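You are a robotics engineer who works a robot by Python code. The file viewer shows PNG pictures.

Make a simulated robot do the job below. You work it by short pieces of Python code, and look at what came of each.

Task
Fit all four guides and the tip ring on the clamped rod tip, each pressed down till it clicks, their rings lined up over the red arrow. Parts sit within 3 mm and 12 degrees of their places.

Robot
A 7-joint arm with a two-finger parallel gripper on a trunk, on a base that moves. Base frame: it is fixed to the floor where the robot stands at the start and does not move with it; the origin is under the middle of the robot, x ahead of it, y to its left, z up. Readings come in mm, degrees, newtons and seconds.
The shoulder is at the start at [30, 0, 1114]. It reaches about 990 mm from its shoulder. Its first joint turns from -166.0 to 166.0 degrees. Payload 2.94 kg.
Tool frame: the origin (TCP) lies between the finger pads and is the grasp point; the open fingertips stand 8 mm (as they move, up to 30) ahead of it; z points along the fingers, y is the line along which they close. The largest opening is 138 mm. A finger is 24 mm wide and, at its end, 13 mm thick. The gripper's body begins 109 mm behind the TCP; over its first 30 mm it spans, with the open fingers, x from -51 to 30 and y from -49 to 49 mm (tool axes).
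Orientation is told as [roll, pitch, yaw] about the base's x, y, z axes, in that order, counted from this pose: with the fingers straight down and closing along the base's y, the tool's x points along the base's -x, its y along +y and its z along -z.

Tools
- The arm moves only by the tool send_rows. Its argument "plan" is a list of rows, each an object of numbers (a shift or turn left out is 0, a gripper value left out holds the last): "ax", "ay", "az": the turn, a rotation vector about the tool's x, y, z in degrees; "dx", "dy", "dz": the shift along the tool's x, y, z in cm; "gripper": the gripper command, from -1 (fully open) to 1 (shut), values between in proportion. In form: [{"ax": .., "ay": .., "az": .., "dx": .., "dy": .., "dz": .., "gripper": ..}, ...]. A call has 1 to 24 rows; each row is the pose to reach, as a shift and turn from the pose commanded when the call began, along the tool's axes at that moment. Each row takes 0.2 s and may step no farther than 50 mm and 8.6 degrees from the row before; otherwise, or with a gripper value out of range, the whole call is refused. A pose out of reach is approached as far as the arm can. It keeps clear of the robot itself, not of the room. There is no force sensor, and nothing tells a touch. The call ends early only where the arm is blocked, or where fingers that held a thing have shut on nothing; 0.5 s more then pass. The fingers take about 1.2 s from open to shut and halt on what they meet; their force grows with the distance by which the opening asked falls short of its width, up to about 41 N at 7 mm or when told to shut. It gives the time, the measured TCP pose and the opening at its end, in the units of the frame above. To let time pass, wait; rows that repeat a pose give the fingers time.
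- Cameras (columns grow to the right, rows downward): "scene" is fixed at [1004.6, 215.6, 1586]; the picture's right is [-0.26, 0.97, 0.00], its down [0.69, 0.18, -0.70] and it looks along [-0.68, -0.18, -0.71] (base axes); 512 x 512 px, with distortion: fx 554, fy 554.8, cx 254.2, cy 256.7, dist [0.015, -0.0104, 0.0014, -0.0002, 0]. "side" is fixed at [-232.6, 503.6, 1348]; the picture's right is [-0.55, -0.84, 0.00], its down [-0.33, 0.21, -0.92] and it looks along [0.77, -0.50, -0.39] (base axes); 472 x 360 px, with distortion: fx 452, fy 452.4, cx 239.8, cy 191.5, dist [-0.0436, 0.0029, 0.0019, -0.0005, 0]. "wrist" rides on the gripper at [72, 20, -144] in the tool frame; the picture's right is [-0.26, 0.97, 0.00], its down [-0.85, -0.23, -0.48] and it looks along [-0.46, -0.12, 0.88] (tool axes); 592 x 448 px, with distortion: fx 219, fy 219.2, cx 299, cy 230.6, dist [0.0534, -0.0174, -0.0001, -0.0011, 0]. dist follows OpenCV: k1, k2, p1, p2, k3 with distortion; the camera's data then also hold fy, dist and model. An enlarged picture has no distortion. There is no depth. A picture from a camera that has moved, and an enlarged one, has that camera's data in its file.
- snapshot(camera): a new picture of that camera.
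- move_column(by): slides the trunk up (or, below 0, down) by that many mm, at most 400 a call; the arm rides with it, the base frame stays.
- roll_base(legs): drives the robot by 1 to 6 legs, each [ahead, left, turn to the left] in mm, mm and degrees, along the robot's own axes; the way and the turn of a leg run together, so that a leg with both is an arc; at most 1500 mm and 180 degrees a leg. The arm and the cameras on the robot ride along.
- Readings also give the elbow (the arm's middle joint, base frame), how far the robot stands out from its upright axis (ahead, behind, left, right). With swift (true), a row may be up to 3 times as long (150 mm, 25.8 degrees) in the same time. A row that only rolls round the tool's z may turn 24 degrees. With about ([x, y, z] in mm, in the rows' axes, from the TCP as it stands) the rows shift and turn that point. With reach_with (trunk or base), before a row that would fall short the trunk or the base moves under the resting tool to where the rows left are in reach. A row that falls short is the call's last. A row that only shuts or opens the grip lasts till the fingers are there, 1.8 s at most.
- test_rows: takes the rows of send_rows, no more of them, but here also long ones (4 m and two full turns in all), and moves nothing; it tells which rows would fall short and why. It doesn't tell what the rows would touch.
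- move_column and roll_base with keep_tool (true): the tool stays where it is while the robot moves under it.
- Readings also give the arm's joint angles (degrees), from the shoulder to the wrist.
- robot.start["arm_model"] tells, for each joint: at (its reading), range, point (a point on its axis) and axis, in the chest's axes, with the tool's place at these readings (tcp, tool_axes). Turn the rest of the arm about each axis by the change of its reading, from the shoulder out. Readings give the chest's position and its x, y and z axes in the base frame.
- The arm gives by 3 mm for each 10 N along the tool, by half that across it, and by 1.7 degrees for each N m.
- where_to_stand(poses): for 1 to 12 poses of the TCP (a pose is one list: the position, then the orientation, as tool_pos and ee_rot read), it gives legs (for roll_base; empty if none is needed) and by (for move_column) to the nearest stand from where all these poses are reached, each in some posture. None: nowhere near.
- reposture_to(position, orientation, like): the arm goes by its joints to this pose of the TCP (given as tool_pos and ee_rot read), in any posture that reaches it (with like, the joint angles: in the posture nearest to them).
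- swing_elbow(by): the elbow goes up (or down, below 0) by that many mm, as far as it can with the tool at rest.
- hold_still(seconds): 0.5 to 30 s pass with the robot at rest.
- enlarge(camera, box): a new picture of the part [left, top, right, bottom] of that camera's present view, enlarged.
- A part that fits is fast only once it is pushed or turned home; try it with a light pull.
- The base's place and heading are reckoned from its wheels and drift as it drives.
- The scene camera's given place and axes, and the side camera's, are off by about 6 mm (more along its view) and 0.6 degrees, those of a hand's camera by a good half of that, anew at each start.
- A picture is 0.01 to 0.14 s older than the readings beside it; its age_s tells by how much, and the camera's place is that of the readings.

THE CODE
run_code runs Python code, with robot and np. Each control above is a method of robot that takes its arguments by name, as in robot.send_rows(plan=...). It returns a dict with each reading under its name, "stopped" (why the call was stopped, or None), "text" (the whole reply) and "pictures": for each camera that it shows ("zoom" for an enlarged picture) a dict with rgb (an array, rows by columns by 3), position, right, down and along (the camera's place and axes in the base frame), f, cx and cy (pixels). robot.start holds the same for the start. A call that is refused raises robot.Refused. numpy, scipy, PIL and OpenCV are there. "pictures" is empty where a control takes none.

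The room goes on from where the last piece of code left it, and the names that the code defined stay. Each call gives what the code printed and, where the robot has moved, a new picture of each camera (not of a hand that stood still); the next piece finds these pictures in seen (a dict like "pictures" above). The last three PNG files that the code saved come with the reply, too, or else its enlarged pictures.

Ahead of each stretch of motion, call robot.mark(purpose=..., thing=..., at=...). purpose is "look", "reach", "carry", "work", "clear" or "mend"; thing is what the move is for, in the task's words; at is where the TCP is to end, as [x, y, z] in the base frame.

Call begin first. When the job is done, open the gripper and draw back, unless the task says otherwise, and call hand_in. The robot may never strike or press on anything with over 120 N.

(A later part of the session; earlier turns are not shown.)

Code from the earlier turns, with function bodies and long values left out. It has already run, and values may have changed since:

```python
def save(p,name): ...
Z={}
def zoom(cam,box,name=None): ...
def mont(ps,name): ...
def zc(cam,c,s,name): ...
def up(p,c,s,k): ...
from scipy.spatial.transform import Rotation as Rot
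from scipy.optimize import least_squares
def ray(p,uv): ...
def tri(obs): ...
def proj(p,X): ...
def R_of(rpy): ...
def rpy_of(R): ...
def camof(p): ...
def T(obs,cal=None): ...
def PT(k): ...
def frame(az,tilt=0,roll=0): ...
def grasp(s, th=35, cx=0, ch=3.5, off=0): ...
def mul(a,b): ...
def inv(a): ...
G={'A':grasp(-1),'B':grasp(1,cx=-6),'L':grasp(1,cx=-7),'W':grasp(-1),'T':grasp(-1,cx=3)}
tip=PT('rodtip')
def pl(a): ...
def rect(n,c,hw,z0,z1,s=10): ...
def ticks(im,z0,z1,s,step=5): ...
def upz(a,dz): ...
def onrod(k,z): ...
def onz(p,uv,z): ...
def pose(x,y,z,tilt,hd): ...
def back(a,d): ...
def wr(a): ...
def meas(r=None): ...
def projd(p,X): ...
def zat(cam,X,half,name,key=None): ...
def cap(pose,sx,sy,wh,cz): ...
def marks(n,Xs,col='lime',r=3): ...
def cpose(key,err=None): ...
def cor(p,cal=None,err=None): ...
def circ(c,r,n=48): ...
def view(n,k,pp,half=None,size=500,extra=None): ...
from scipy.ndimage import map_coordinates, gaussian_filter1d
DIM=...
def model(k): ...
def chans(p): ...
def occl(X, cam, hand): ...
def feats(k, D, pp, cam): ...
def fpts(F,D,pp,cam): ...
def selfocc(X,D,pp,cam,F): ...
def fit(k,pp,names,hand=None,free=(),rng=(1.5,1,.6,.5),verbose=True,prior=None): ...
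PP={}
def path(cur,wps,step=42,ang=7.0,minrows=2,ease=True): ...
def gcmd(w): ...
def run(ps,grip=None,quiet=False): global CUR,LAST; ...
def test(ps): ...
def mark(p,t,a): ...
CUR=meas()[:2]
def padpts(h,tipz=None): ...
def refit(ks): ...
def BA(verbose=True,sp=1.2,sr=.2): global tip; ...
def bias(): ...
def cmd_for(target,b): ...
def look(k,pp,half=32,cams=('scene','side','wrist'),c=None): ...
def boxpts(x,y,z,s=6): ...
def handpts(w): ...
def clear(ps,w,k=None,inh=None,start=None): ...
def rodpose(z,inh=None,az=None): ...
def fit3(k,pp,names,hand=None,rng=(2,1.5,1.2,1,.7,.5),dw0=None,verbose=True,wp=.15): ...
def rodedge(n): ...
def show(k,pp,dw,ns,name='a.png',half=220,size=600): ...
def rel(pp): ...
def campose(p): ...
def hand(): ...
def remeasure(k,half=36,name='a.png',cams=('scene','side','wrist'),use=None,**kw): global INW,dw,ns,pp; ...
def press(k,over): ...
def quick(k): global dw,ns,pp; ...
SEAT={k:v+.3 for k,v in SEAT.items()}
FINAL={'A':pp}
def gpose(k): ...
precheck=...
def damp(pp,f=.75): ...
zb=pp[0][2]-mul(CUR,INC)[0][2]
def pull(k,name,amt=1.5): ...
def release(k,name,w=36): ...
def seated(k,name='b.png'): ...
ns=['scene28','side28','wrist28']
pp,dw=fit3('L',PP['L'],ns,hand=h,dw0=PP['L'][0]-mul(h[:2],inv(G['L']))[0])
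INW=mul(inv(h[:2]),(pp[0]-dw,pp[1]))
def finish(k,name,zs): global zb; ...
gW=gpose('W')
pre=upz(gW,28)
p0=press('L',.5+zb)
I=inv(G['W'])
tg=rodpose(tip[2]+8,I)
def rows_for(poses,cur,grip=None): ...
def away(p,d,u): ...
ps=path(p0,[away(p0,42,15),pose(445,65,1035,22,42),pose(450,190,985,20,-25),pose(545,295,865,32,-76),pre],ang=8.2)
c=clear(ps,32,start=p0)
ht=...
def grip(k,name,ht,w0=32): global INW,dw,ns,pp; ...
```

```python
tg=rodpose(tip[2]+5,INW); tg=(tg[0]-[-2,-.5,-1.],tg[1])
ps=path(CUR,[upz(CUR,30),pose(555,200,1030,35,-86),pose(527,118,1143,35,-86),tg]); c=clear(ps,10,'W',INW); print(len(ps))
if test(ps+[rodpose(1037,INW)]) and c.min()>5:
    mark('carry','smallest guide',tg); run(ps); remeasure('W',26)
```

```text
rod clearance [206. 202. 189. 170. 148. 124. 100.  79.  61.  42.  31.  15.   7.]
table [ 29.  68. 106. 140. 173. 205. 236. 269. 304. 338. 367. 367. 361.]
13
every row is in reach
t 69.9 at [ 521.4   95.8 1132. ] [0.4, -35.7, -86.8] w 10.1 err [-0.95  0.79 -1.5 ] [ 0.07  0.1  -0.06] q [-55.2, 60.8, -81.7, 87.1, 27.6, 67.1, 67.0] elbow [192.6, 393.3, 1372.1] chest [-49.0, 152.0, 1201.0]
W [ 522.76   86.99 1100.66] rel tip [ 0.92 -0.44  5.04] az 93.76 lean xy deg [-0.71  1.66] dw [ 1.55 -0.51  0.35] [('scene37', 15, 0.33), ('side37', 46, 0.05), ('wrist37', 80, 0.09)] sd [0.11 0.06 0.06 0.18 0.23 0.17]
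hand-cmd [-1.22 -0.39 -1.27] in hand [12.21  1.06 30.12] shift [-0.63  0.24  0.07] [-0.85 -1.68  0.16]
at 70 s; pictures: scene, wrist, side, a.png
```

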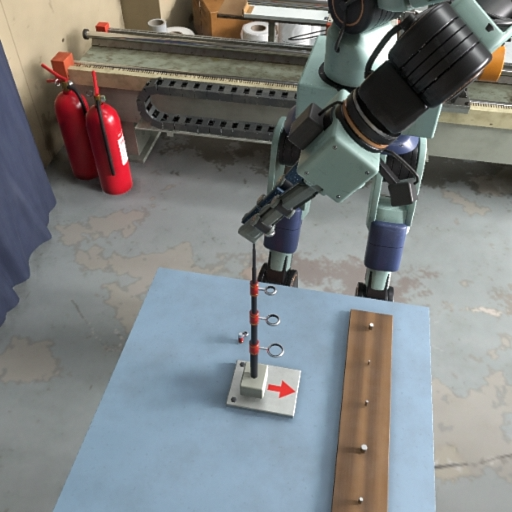

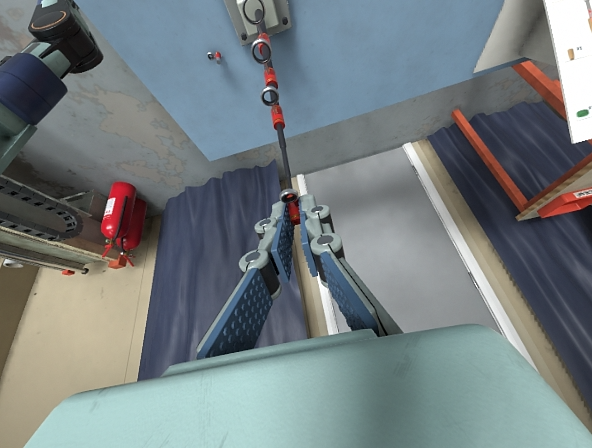

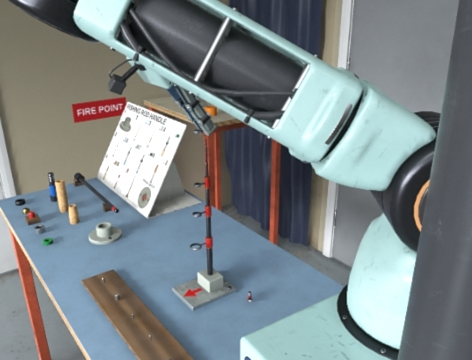

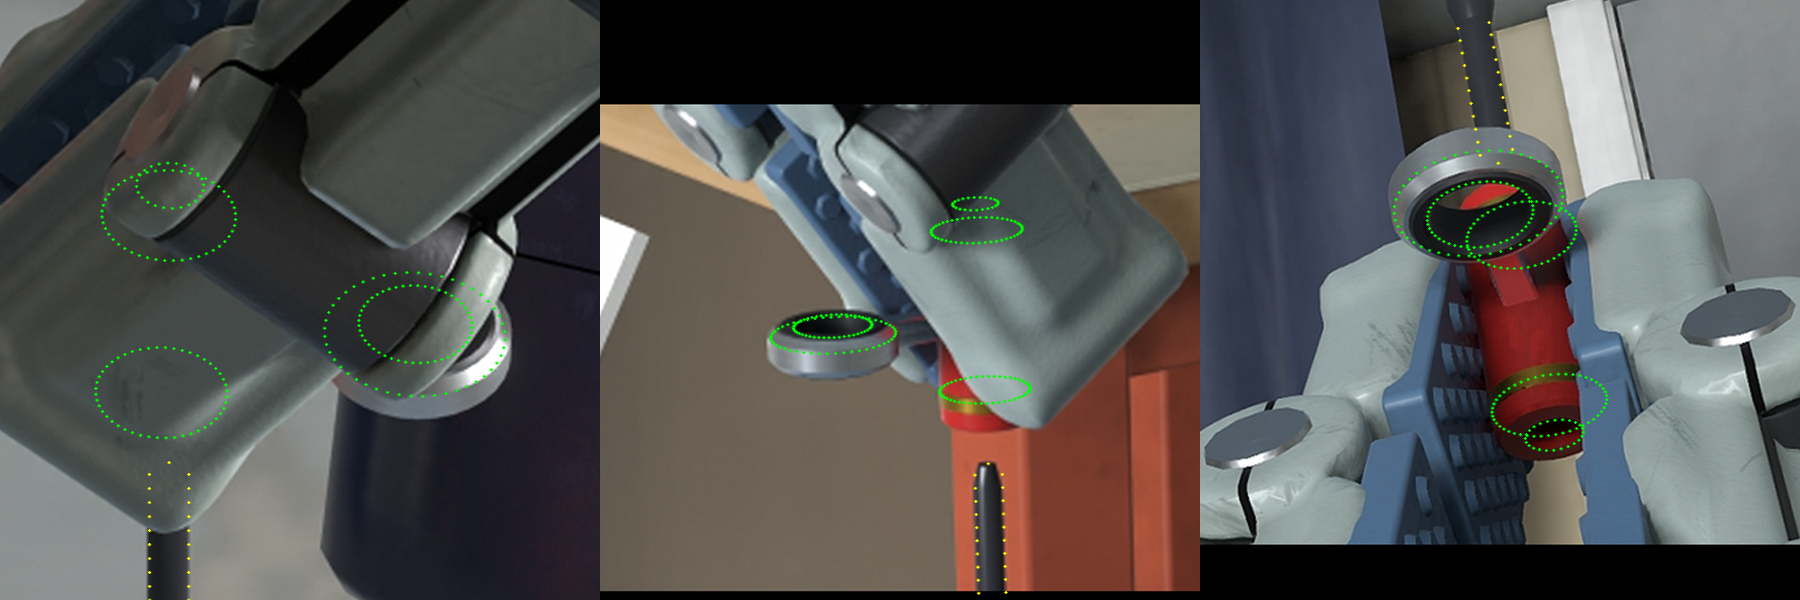

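```python
def rodoff(n,z0,z1,r,dw=np.zeros(3)):
    # lateral offset (mm) of the seen rod from the predicted axis, and the direction
    c=tip-dw; p=cor(n); v=np.r_[c[:2]-p['position'][:2],0]; v/=np.linalg.norm(v); u=np.cross(v,[0,0,1.])
    im=rect(n,c,6,z0-dw[2],z1-dw[2],20).astype(float).mean(0); a=np.arange(-6,6,.05)+.025
    g=np.linalg.norm(gaussian_filter1d(im,2,axis=0,order=1),axis=1); k=int(round(r/.05)); sc=np.sqrt(g[:-2*k]*g[2*k:]); j=sc.argmax()+k
    e=[]
    for jj in (j-k,j+k):
        w=g[jj-7:jj+8]**2; e.append((a[jj-7:jj+8]*w).sum()/w.sum())
    return (e[0]+e[1])/2,u,e[1]-e[0]
for n,z0,z1 in [(ns[0],1080.5,1085),(ns[1],1082,1091),(ns[2],1081,1089),('sTip',1082,1091),('dTip',1082,1091)]: print(n,rodoff(n,z0,z1,1.5,dw*(n==ns[2])))
import inspect
def fit4(k,pp,names,hand,dw0,rodz,Rp,rs=.5,rng=(1,.7,.5,.5),wp=.1,rr=1.5):
    D=DIM[k]; dw=np.array(dw0,float); nw=[n for n in names if camof(Z[n])=='wrist'][0]
    o,u,wd=rodoff(nw,*rodz,rr,dw); du=dw@u-o
    def cm(n,dw):
        p=cor(n)
        if n==nw: p['position']=p['position']+dw
        return p
    for R_ in rng:
        M=[]
        for n in names:
            p=cm(n,dw); ch=chans(Z[n]); cam=p['position']; F=feats(k,D,pp,cam); X,N,Tn=fpts(F,D,pp,cam)
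            sc=p['f']/((pp[0]-cam)@p['along']); uv=proj(p,X); t=proj(p,X+.01*Tn)-uv; t/=np.linalg.norm(t,axis=1)[:,None]; nn=np.stack([-t[:,1],t[:,0]],1)
            nn*=np.sign(((proj(p,X+.01*N)-uv)*nn).sum(1))[:,None]
            hh=(hand[0]+dw+hand[1][:,1]*.6,hand[1],hand[2])
            bad=occl(X,cam,hh)|selfocc(X,D,pp,cam,F); ss=np.arange(-R_-1.5,R_+1.5,.04); keep=[];tg=[]
            for i,(kind,a) in enumerate(F):
                if bad[i]: continue
                c,sg={'sil':('red',-1),'g1':('gold',0),'g2':('gold',0),'cap':('red',-1),'bore':('R',1),'ins':('lum',1),'near':('lum',-1),'far':('lum',-1)}[kind]
                q=uv[i]+ss[:,None]*sc*nn[i]; v=map_coordinates(ch[c],[q[:,1],q[:,0]],order=1,mode='nearest')
                if kind=='ins': v=np.minimum(v,1.8)
                g=sg*gaussian_filter1d(v,5,order=1)/.04*.6 if sg else -gaussian_filter1d(v,10,order=2)/.0016*.35
                g[abs(ss)>R_]=-9; j=g.argmax()
                if g[j]>.13 and abs(ss[j])<R_-.05: keep.append(i); tg.append(q[j])
            if keep: M.append((n,[F[i] for i in keep],np.array(tg),nn[keep],sc))
        def un(x): return (pp[0]+x[:3],Rot.from_rotvec(np.radians(x[3:6])).as_matrix()@pp[1]),dw+x[6:]
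        def res(x,sep=False):
            q,d2=un(x); r=[]
            for n,F,tg,nn,sc in M:
                p=cm(n,d2); r.append(((proj(p,fpts(F,D,q,p['position'])[0])-tg)*nn).sum(1)/sc)
            pr=np.r_[np.degrees(Rot.from_matrix(q[1]@Rp.T).as_rotvec())/rs*.3,(d2@u-du)*5]
            return r if sep else np.concatenate(r+[d2*wp,np.tile(pr/10,100)])
        s=least_squares(res,np.zeros(9),loss='cauchy',f_scale=max(.15,R_/4),max_nfev=20,x_scale='jac'); r_=res(s.x,True); pp,dw=un(s.x)
    print(k,'rel tip',pp[0]-tip,'az',round(np.degrees(np.arctan2(pp[1][1,0],pp[1][0,0])),2),'lean',np.degrees(pp[1][:2,2]),'dw',dw,'rod width',round(wd,2),[(m[0],len(r),round(float(np.median(abs(r))),2)) for m,r in zip(M,r_)])
    return pp,dw
RG=R_of([-0.3,-35.3,-86.0]).T@frame(94)
Rp=meas()[1]@RG; print(np.degrees(Rp[:2,2]))
for rs in (5,.1,.4): p4,d4=fit4('W',pp,ns[1:],hand(),dw,(1081,1089),Rp,rs)
show('W',p4,d4,ns)
mont([ticks(rect(ns[1],tip,26,1080,1120,16),1080,1120,16)],'b.png')
```

```text
scene37 (np.float64(-0.0968531737005861), array([-0.26,  0.97,  0.  ]), np.float64(3.1472063973343687))
side37 (np.float64(-0.13420648363142662), array([-0.48, -0.88,  0.  ]), np.float64(3.150710473610001))
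wrist37 (np.float64(-0.10716455983519368), array([-1.  ,  0.09,  0.  ]), np.float64(3.1923871475471675))
sTip (np.float64(-0.17710215132921026), array([-0.26,  0.97,  0.  ]), np.float64(3.1332239432470086))
dTip (np.float64(-0.13657930524051032), array([-0.48, -0.88,  0.  ]), np.float64(3.1216015410238596))
[-0.59  0.37]
W rel tip [ 0.82 -0.39  5.07] az 93.78 lean [-0.72  1.66] dw [ 1.48 -0.03  0.68] rod width 3.19 [('side37', 46, 0.05), ('wrist37', 85, 0.08)]
W rel tip [ 0.76 -0.16  4.62] az 93.61 lean [-0.59  0.37] dw [ 1.43 -0.59  0.19] rod width 3.19 [('side37', 49, 0.08), ('wrist37', 87, 0.08)]
W rel tip [ 0.77 -0.19  4.68] az 93.64 lean [-0.61  0.53] dw [ 1.43 -0.61  0.21] rod width 3.19 [('side37', 50, 0.08), ('wrist37', 87, 0.08)]
at 70 s; pictures: a.png, b.png
```

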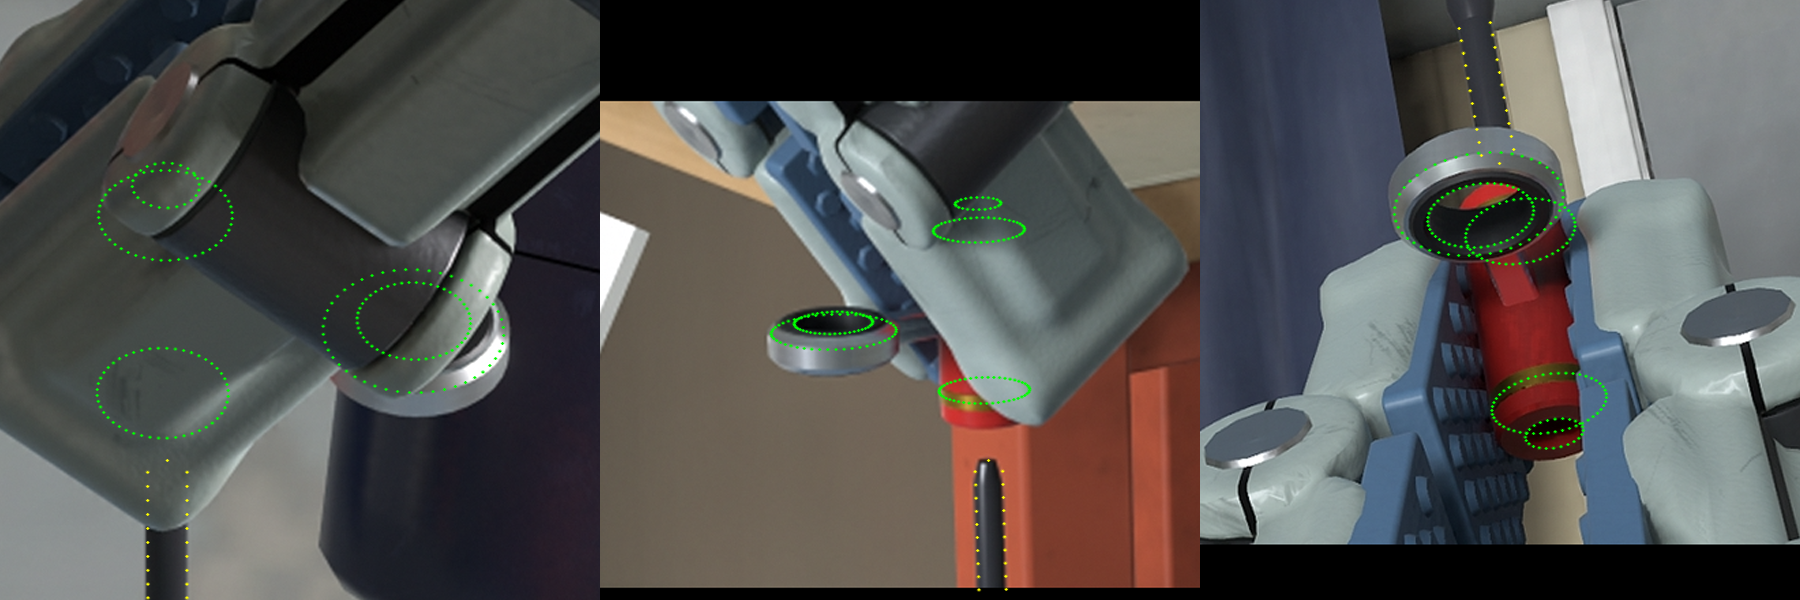

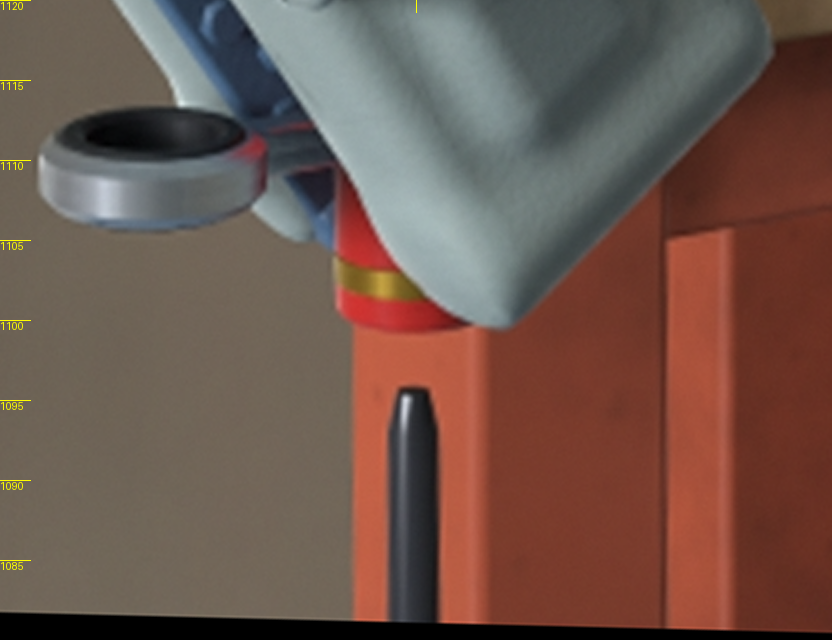

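```python
pp,dw=fit4('W',pp,ns[1:],hand(),dw,(1081,1089),Rp,.7)
INC=rel((pp[0]+[0,-.1,0],pp[1])); INW=mul(inv(hand()[:2]),(pp[0]-dw,pp[1])); RG=meas()[1].T@pp[1]
a=rodpose(tip[2]+2.5,INC); b_=rodpose(tip[2]-2,INC); tg=rodpose(1083,INC)
mark('carry','smallest guide',rodpose(SEAT['W'],INC)); run([a,b_,rodpose(1087,INC),tg])
def m4(k,rodz,rr,use=(1,2),half=24):
    global pp,dw,ns
    h=hand(); q=mul(h[:2],INW); ns=look(k,q,half); nn=[ns[i] for i in use]
    d0=np.r_[tip[:2]-q[0][:2],0]
    pp,dw=fit3(k,(q[0]+d0,q[1]),nn,hand=h,dw0=d0,rng=(2,1.5,1.4),verbose=False)
    pp,dw=fit4(k,pp,nn,h,dw,rodz,meas()[1]@RG,.5,rr=rr); show(k,pp,dw,ns)
    print('cmd z',mul(CUR,INC)[0][2],'part z',pp[0][2],'reading err',meas()[0]-CUR[0])
m4('W',(1066,1075),2.25)
```

```text
W rel tip [ 0.79 -0.24  4.79] az 93.68 lean [-0.66  0.84] dw [ 1.45 -0.37  0.39] rod width 3.19 [('side37', 49, 0.06), ('wrist37', 86, 0.08)]
t 71.0 at [ 522.6   95.8 1114.9] [0.1, -35.1, -86.8] w 10.1 err [ 0.66  0.94 -1.31] [-0.18 -0.28 -0.25] q [-54.6, 61.3, -80.2, 88.1, 28.6, 65.7, 67.1] elbow [192.7, 393.5, 1365.8] chest [-49.1, 151.9, 1201.0]
W rel tip [  0.46  -0.28 -12.72] az 93.63 lean [-0.36  0.46] dw [ 0.73 -0.73 -0.66] rod width 4.57 [('side38', 47, 0.06), ('wrist38', 87, 0.08)]
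cmd z 1083.0 part z 1082.9062303769615 reading err [ 0.66  0.94 -1.31]
at 71 s; pictures: scene, wrist, side, a.png
```

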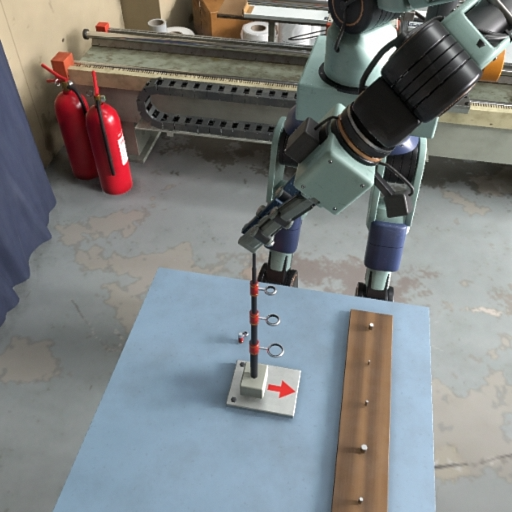

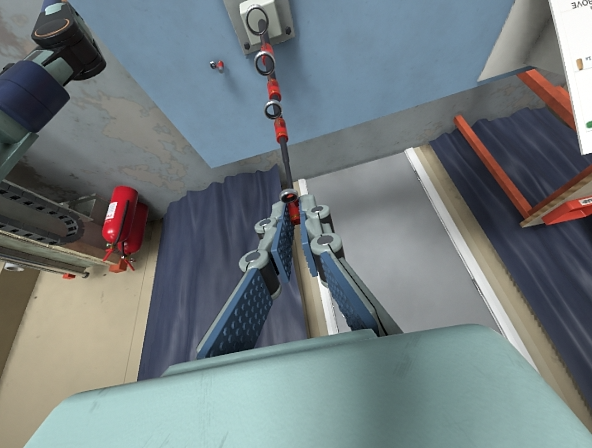

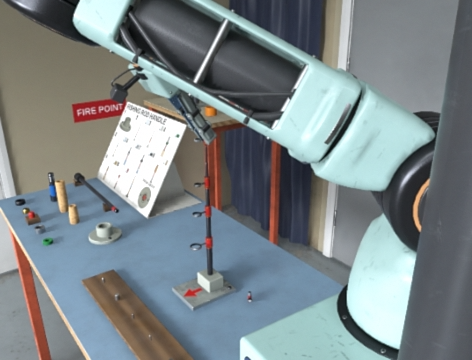

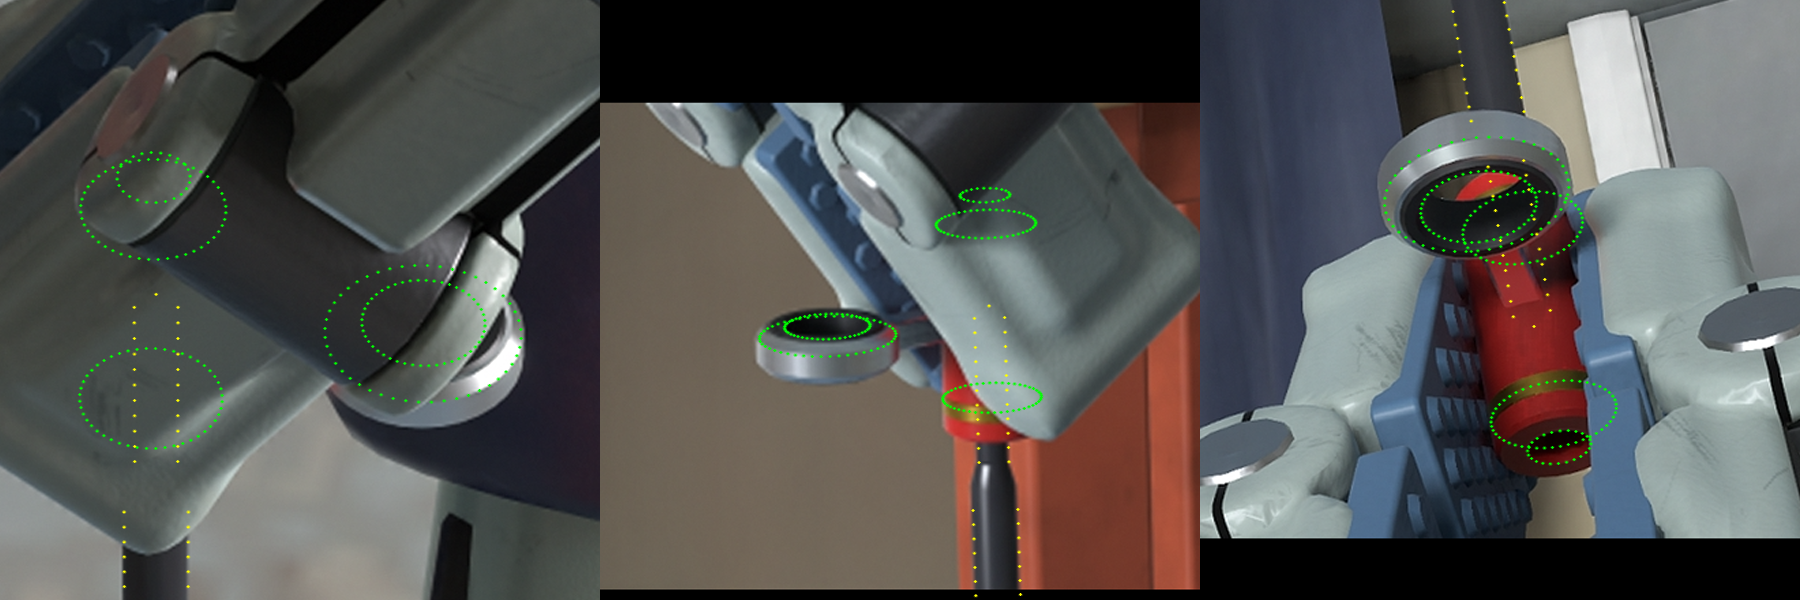

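```python
INC=rel(damp(pp,.7))
def quick(k): m4(k,*{'W':((1030,1040),3.),'T':((1070,1076),2.25)}[k])
finish('W','smallest guide',1079.8)
```

```text
t 72.3 at [ 520.2   95.3 1080.3] [-0.4, -34.6, -85.8] w 10.1 err [-1.41  0.34 -1.44] [-0.03 -0.09  0.39] q [-54.2, 63.0, -77.5, 90.0, 30.0, 62.3, 67.2] elbow [196.7, 396.8, 1354.5] chest [-48.9, 152.0, 1201.0]
W rel tip [ -0.06   0.   -46.35] az 94.27 lean [-0.02  0.21] dw [ 0.77 -2.    0.61] rod width 6.14 [('side39', 47, 0.04), ('wrist39', 82, 0.1)]
cmd z 1048.3999999999999 part z 1049.2693325280882 reading err [-1.41  0.34 -1.44]
bias 0.8693325280883073
W rel tip [  0.36   0.06 -50.93] az 94.2 lean [-0.26  0.19] dw [ 0.08 -1.99 -1.28] rod width 6.07 [('side40', 49, 0.08), ('wrist40', 76, 0.08)]
cmd z 1038.5306674719116 part z 1044.6943100917667 reading err [0.8  2.23 4.22]
W rel tip [  0.33   0.06 -50.98] az 94.26 lean [-0.11 -0.01] dw [ 0.4  -2.4  -2.94] rod width 6.04 [('side41', 46, 0.07), ('wrist41', 77, 0.08)]
cmd z 1045.3249775636784 part z 1044.6394803834085 reading err [ 0.99  0.38 -2.57]
rose -0.054829708358283824
at 74 s; pictures: scene, wrist, side, a.png
```

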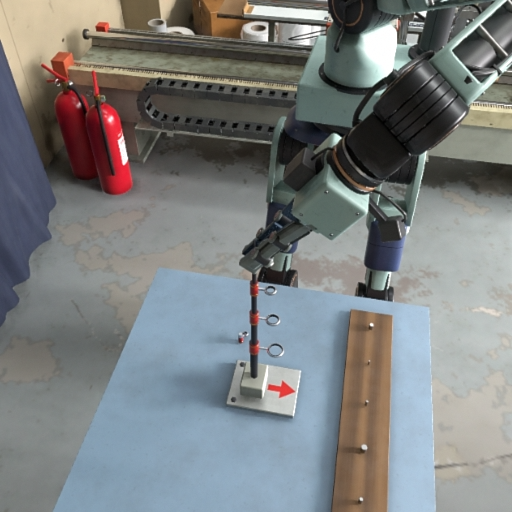

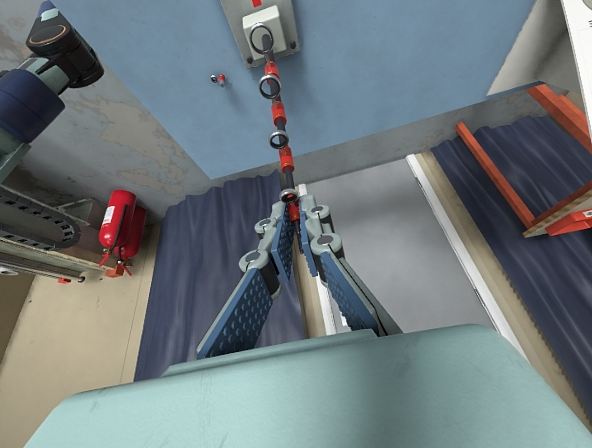

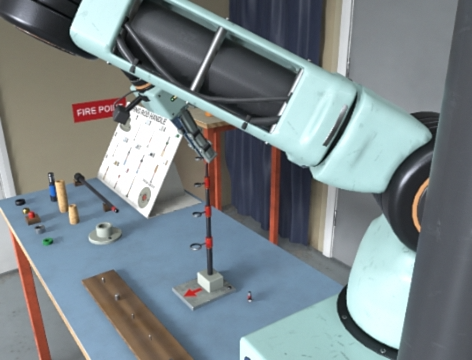

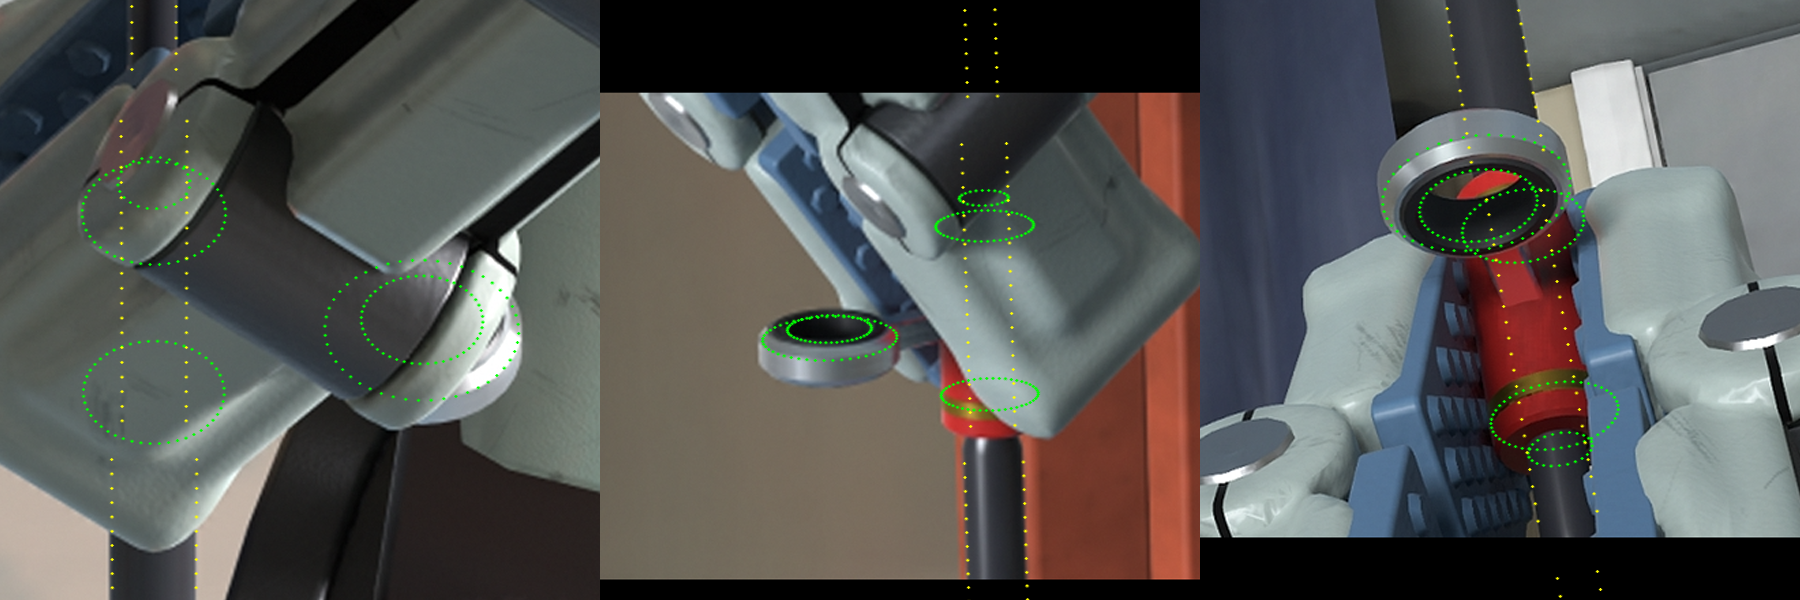

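```python
run([press('W',zb-1.9)],quiet=True); quick('W'); print(pp[0][2]-SEAT['W'])
for k in 'T':
    PP[k]=(PP[k][0],frame(151.5)); PP[k]=(PT('Ttop')*[1,1,0]*.5+PP[k][0]*[.5,.5,0]+[0,0,740.5],PP[k][1]); print(PP[k][0])
```

```text
W rel tip [  0.3    0.06 -50.97] az 94.19 lean [-0.1  -0.04] dw [ 0.47 -1.75 -2.49] rod width 6.06 [('side42', 46, 0.07), ('wrist42', 78, 0.08)]
cmd z 1045.7249775636785 part z 1044.652212283154 reading err [ 1.    0.28 -2.97]
-0.04209780861265244
[435.29  38.97 740.5 ]
at 74 s; pictures: scene, wrist, side, a.png
```

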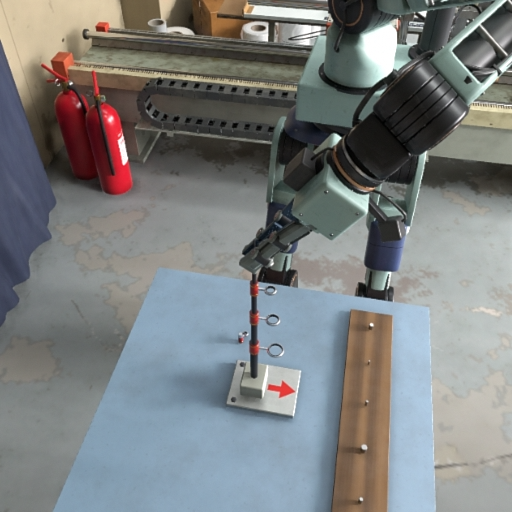

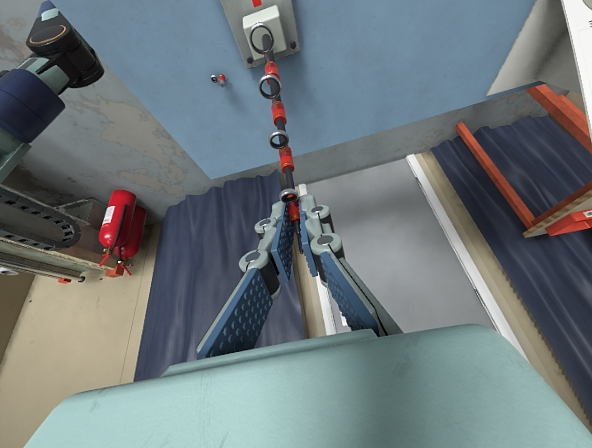

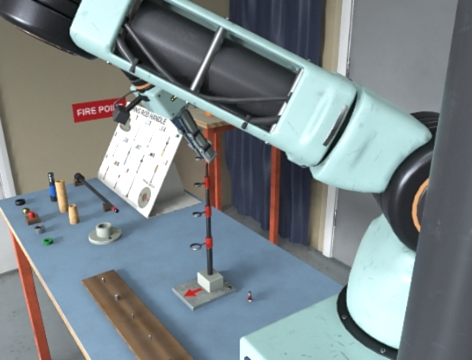

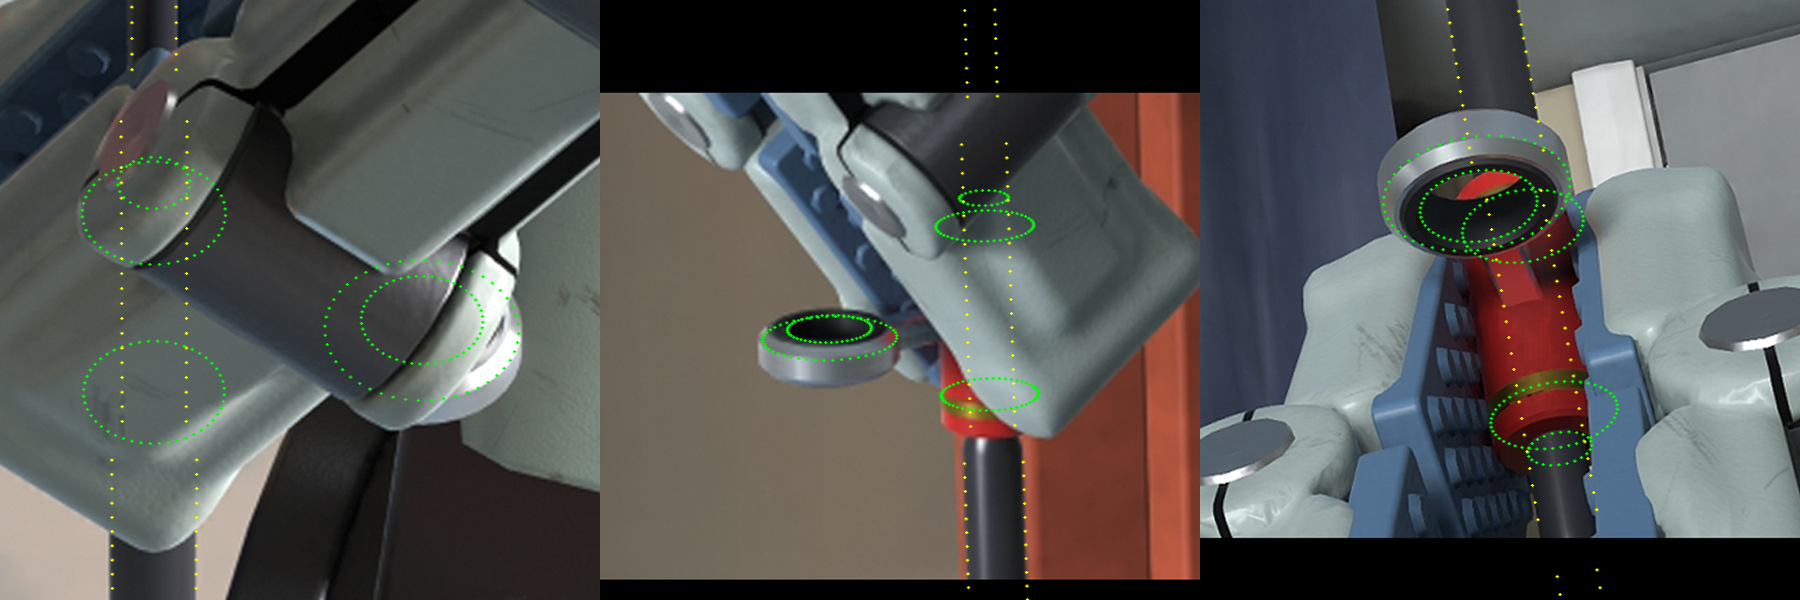

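```python
FINAL['W']=pp; INCW,INWW=INC,INW
G['T']=grasp(-1,cx=1.8,ch=2.8)
gT=gpose('T'); pre=upz(gT,27); print(pl(gT))
p0=press('W',.5+zb); ps=path(p0,[back(p0,48),pose(465,125,1075,33,-70),pose(425,70,920,33,-42),pre]); c=clear(ps,30,start=p0); print(len(ps))
from scipy.spatial import cKDTree
def ringclear(ps,w):
    tr=cKDTree(np.concatenate([FINAL[k][0]+model(k)@FINAL[k][1].T for k in FINAL])); X=handpts(w)
    d=np.array([tr.query(p[0]+X@p[1].T)[0].min() for p in ps]); print('guides',d.round(0)); return d
d=ringclear(ps,30)
I=inv(G['T']); tg=rodpose(tip[2]+5,I)
if test(ps+[gT,upz(gT,30),pose(430,75,930,33,-45),pose(480,105,1125,35,-78),tg,rodpose(1072,I)]) and c.min()>10 and d.min()>8:
    release('W','smallest guide',30); mark('reach','tip ring',gT)
    run(ps,gcmd(30)); ht=precheck('T'); seated('W')
```

```text
[431.8764531242545, 41.961729736864456, 773.1191744763044, -1.5902773407317584e-15, -35.0, -28.500000000000014]
rod clearance [14. 12. 12. 19. 30. 39. 45. 51. 56. 60. 61. 62. 61.]
table [322. 341. 326. 309. 284. 253. 217. 182. 144. 106.  68.  42.  29.]
13
guides [11. 26. 15. 11. 27. 30. 40. 49. 55. 54. 57. 64. 70.]
every row is in reach
t 78.3 at [431.   42.7 800. ] [0.3, -35.1, -28.4] w 29.7 err [-0.88  0.74 -0.12] [ 0.17 -0.2   0.27] q [-10.2, 57.8, -16.3, 130.3, 7.6, -37.3, 26.2] elbow [298.7, 201.5, 1362.7] chest [-48.9, 153.4, 1199.4]
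T [435.23  38.92 740.68] rel tip [ -86.61  -48.51 -354.95] az 151.49 lean xy deg [-0.76  0.95] dw [ 1.   -2.17  0.31] [('sT', 95, 0.06), ('dT', 64, 0.1), ('wrist43', 84, 0.04)] sd [0.05 0.04 0.05 0.22 0.19 0.16]
true hand-cmd [-0.78 -0.62 -0.92] part in tool [29.74 -0.28 50.83] planned [30.57 -1.   51.38]
W [ 521.98   87.37 1044.73] rel tip [  0.13  -0.06 -50.9 ] az 93.8 lean xy deg [-0.24  0.26] dw [0. 0. 0.] [('scene44', 113, 0.04), ('side44', 84, 0.11)] sd [0.06 0.03 0.03 0.1  0.16 0.15]
at 78 s; pictures: scene, wrist, side, a.png, b.png
```

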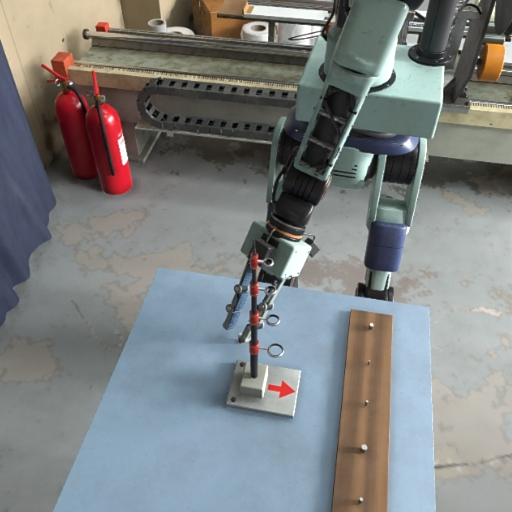

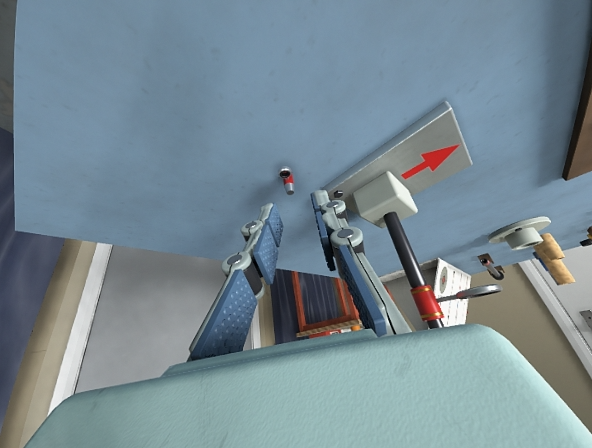

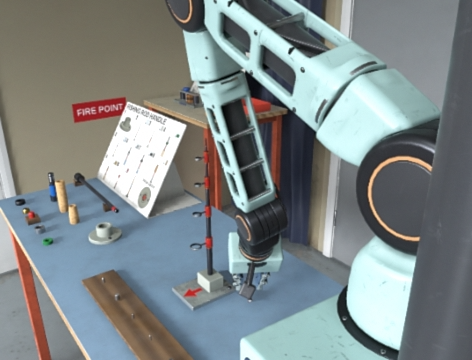

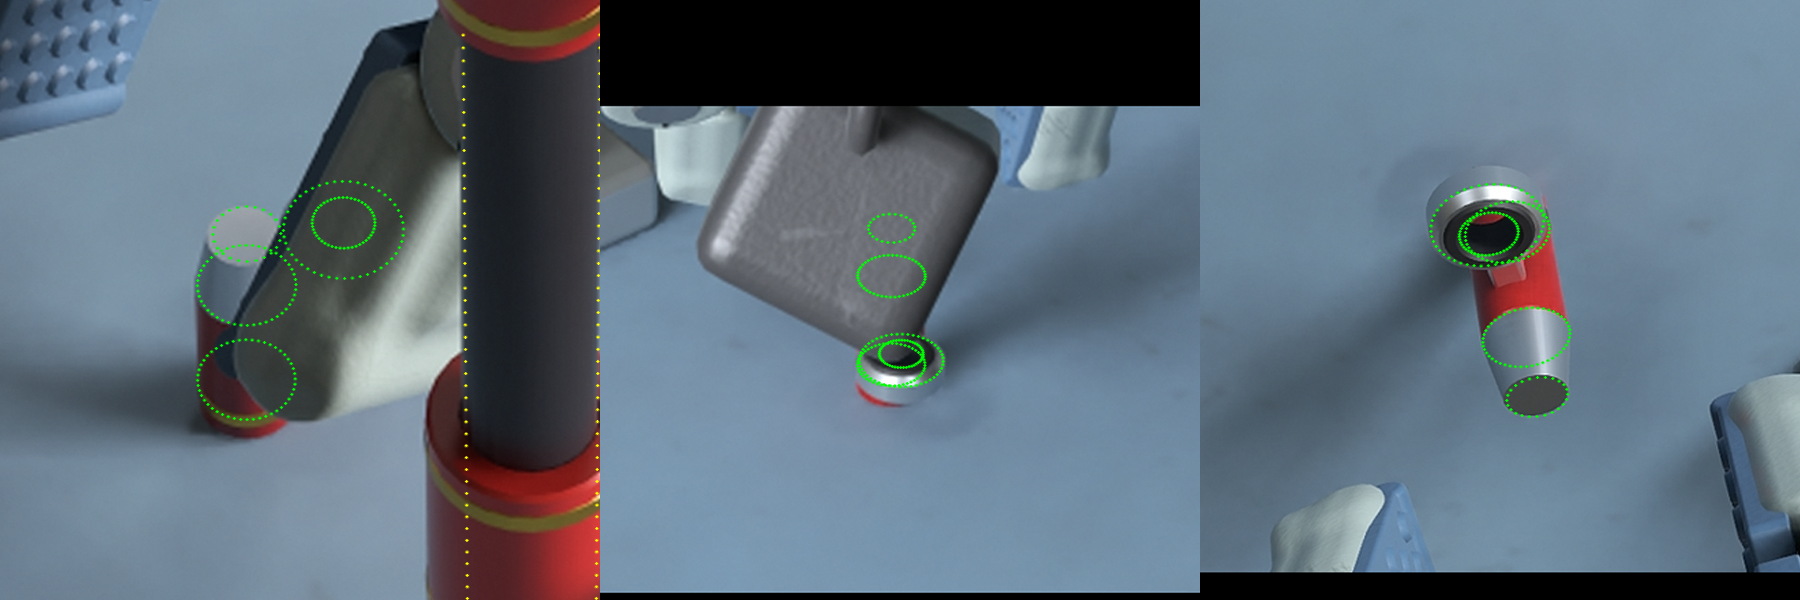

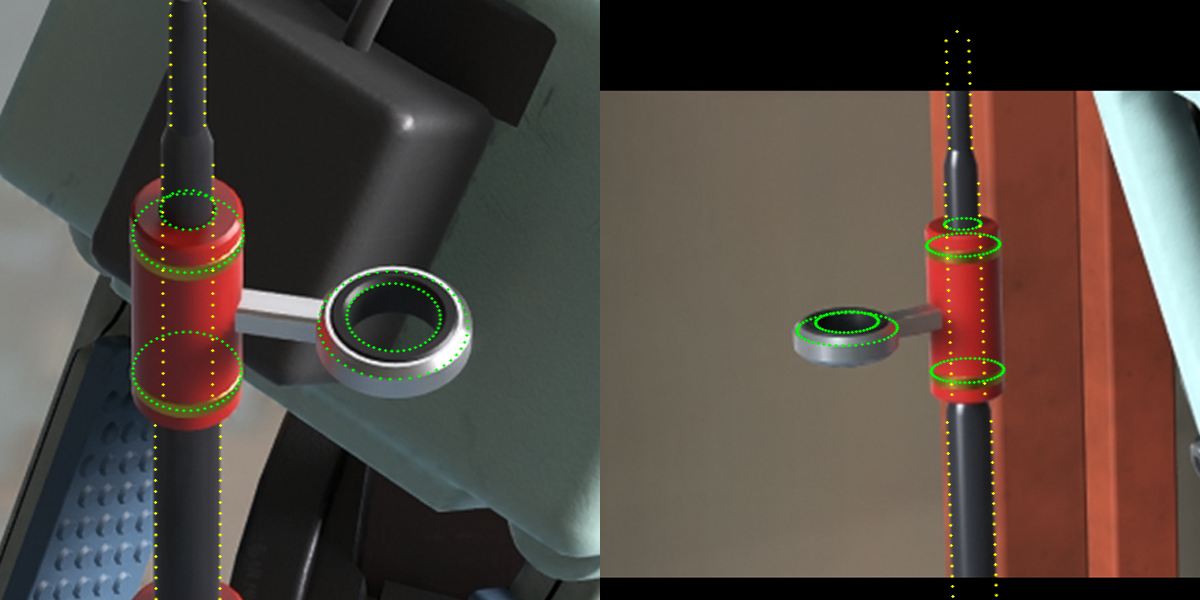

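```python
grip('T','tip ring',(ht[0]+ht[1][:,1]*.15,ht[1]),28); RGT=meas()[1].T@PP['T'][1]
```

```text
t 80.0 at [431.5  42.4 773.1] [-0.1, -34.9, -28.8] w 8.1 err [-0.35  1.31 -0.94] [ 0.13  0.01 -0.2 ] q [-9.8, 62.3, -15.5, 127.5, 8.7, -38.6, 26.6] elbow [312.7, 201.7, 1336.6] chest [-48.9, 153.4, 1199.4]
T [429.5   42.68 748.7 ] rel tip [ -92.34  -44.75 -346.92] az 148.05 lean xy deg [0.85 0.45] dw [-0.15 -1.2   4.21] [('side45', 27, 0.14), ('wrist45', 56, 0.05)] sd [0.97 0.7  0.81 0.53 0.54 0.31]
in hand [18.69  1.16 22.  ] [15.08  0.55 29.26] [2.47 0.36 2.17]
at 80 s; pictures: scene, wrist, side, a.png
```

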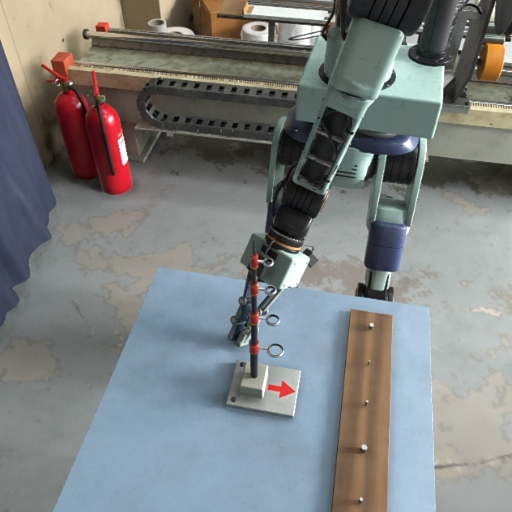

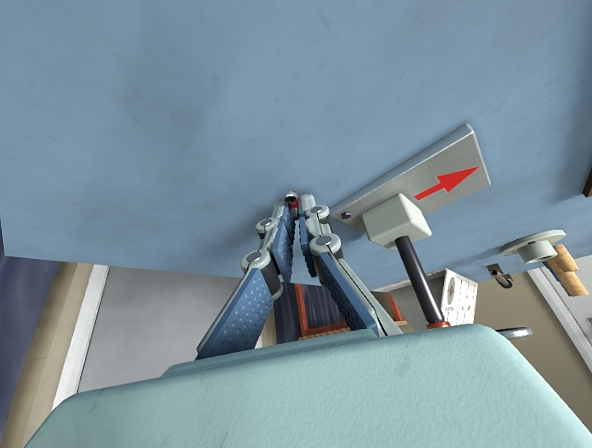

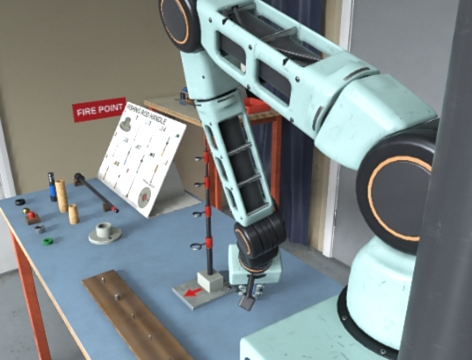

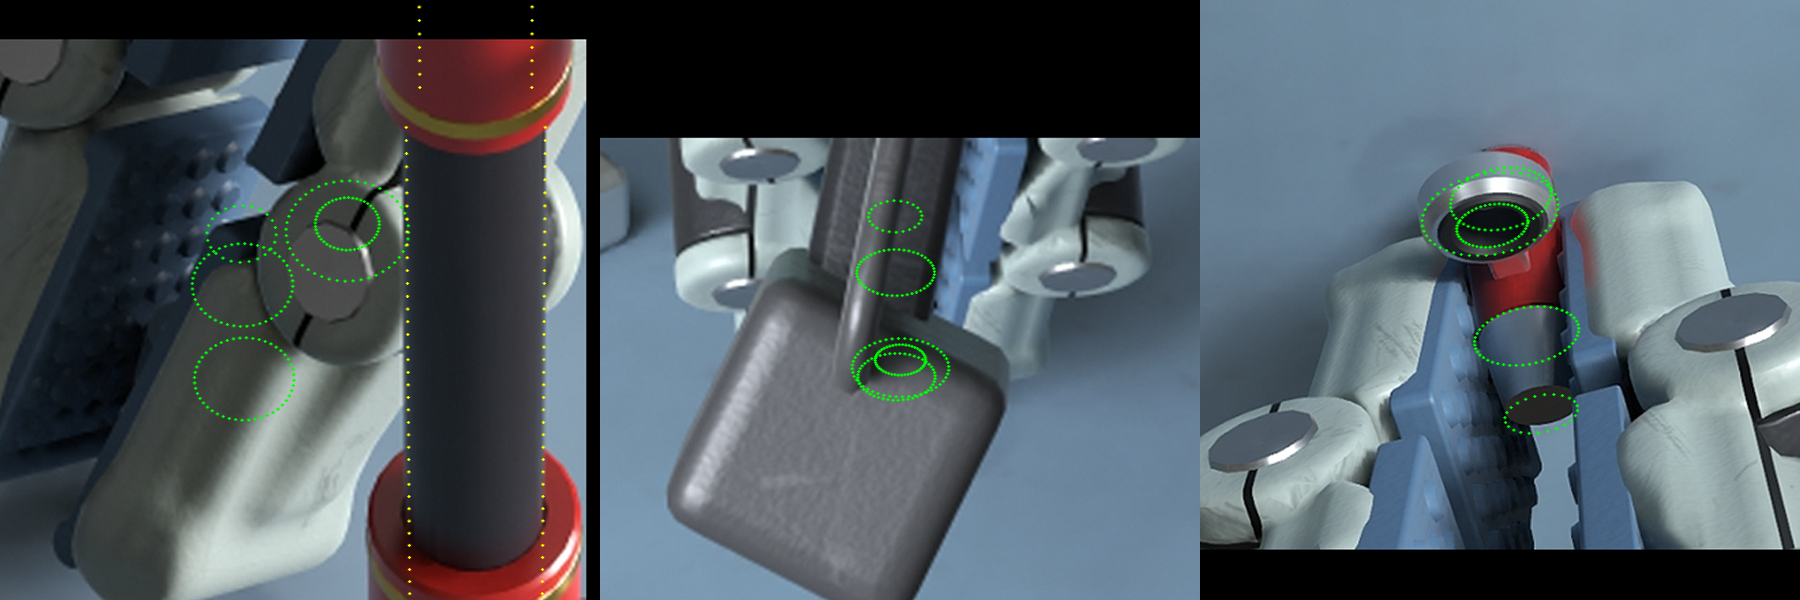

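```python
h=hand(); I=inv(G['T']); I=(I[0]+[0,.7,0],I[1]); q0=mul(h[:2],I); cv=q0[0]-cor(ns[2])['position']; cv/=np.linalg.norm(cv)
q=fit('T',q0,ns[2:],hand=(h[0]+h[1][:,1]*.7,h[1],8.5),prior=lambda q:np.tile([(q[0]-q0[0])@cv*.1],50))
INW=mul(inv(h[:2]),q); print(INW[0],np.degrees(Rot.from_matrix(INW[1]@G['T'][1]).as_rotvec()),np.degrees(q[1][:2,2]))
zat('wrist',q[0]+[0,0,10],16,'wT2')
mont([view('wT2','T',q,half=220,size=700),view('wT2','T',q0,half=220,size=700)],'a.png')
```

```text
T [435.3   39.72 740.51] [149.86   2.25   1.69] {} [('wrist45', 51, 0.04)] sd [0.14 0.29 0.11 0.74 0.33 0.69]
[15.27  0.24 29.24] [ 2.19 -2.38  0.2 ] [-1.1   2.59]
at 80 s; pictures: a.png
```

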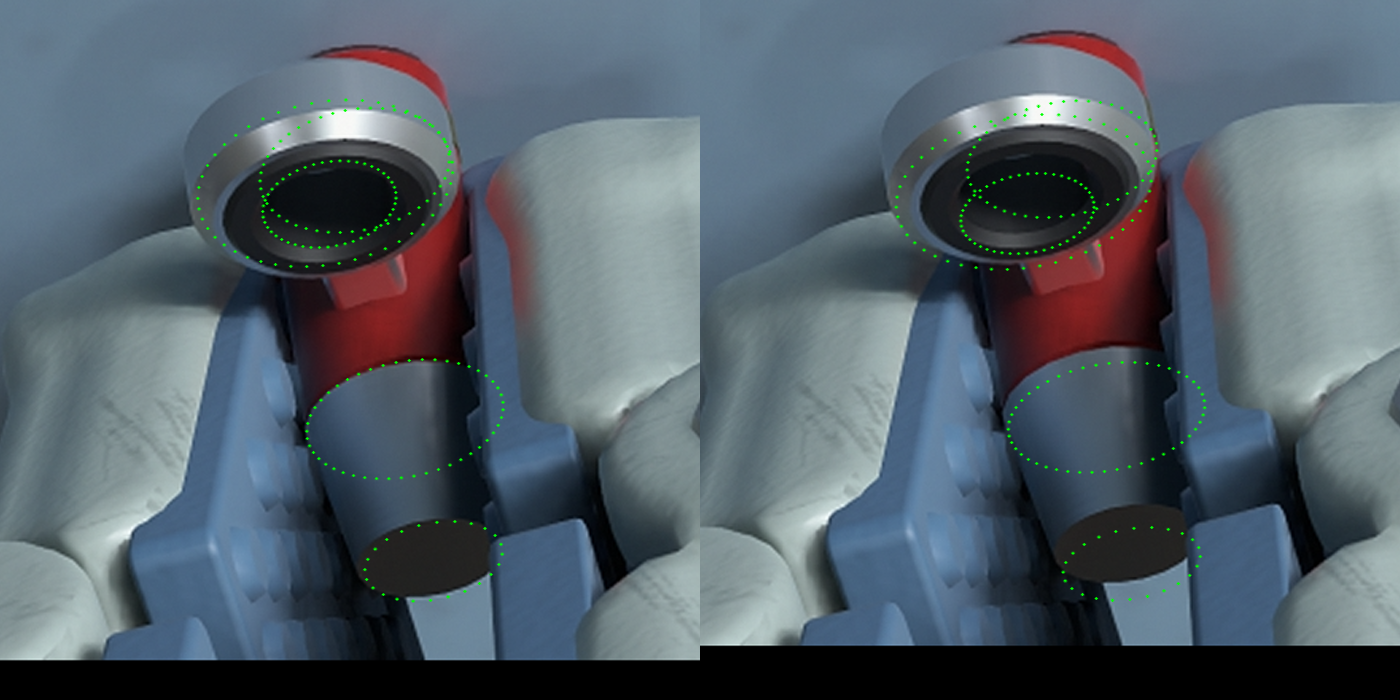

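```python
INW=(np.array([15.2,.6,29.25]),Rot.from_rotvec(np.radians([.3,-1.,0])).as_matrix()@I[1])
tg=rodpose(tip[2]+4,INW); tg=(tg[0]-[-1.2,-.4,-1.2],tg[1])
ps=path(CUR,[upz(CUR,30),pose(432,70,930,33,-45),pose(478,100,1122,35,-76),(tg[0]+[-8,2,9],tg[1]),tg]); c=clear(ps,8.5,'T',INW); d=ringclear(ps,8.5); print(len(ps))
if test(ps+[rodpose(1072,INW)]) and c.min()>4.5:
    mark('carry','tip ring',tg); run(ps)
    h=hand(); q=mul(h[:2],INW); ns=look('T',q,22,c=q[0]+[0,5,5]); print(ns)
    pp,dw=fit3('T',q,ns[1:],hand=h,rng=(2,1.5,1.4)); RG=INW[1]
    pp,dw=fit4('T',pp,ns[1:],h,dw,(1081,1089),meas()[1]@RG,3.); show('T',pp,dw,ns,half=260)
    mont([ticks(rect(n,tip,20,1085,1125,18),1085,1125,18) for n in ns[:2]],'b.png')
```

```text
rod clearance [71. 70. 66. 62. 60. 56. 49. 40. 30. 22. 15. 14.  6.]
table [ 20.  59.  97. 134. 172. 210. 248. 286. 322. 348. 362. 369. 360.]
guides [75. 63. 58. 57. 54. 50. 45. 34. 30. 33. 38. 43. 34.]
13
every row is in reach
t 83.0 at [ 522.1   92.2 1133.1] [0.4, -33.8, -86.3] w 8.1 err [ 0.05  0.67 -0.47] [ 0.21 -0.07  0.05] q [-54.6, 60.8, -83.1, 87.6, 30.5, 67.5, 63.7] elbow [190.5, 389.2, 1371.6] chest [-48.9, 153.5, 1199.6]
['scene46', 'side46', 'wrist46']
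T [ 519.79   89.22 1099.59] rel tip [-2.05  1.79  3.97] az 93.62 lean xy deg [-0.26 -0.57] dw [-2.17 -4.25 -1.53] [('side46', 59, 0.11), ('wrist46', 62, 0.1)] sd [0.94 0.5  0.3  0.07 0.07 0.07]
T rel tip [0.28 0.55 3.38] az 93.34 lean [-1.39 -0.27] dw [-0.15 -5.52 -2.33] rod width 3.09 [('side46', 52, 0.06), ('wrist46', 58, 0.05)]
at 83 s; pictures: scene, wrist, side, a.png, b.png
```

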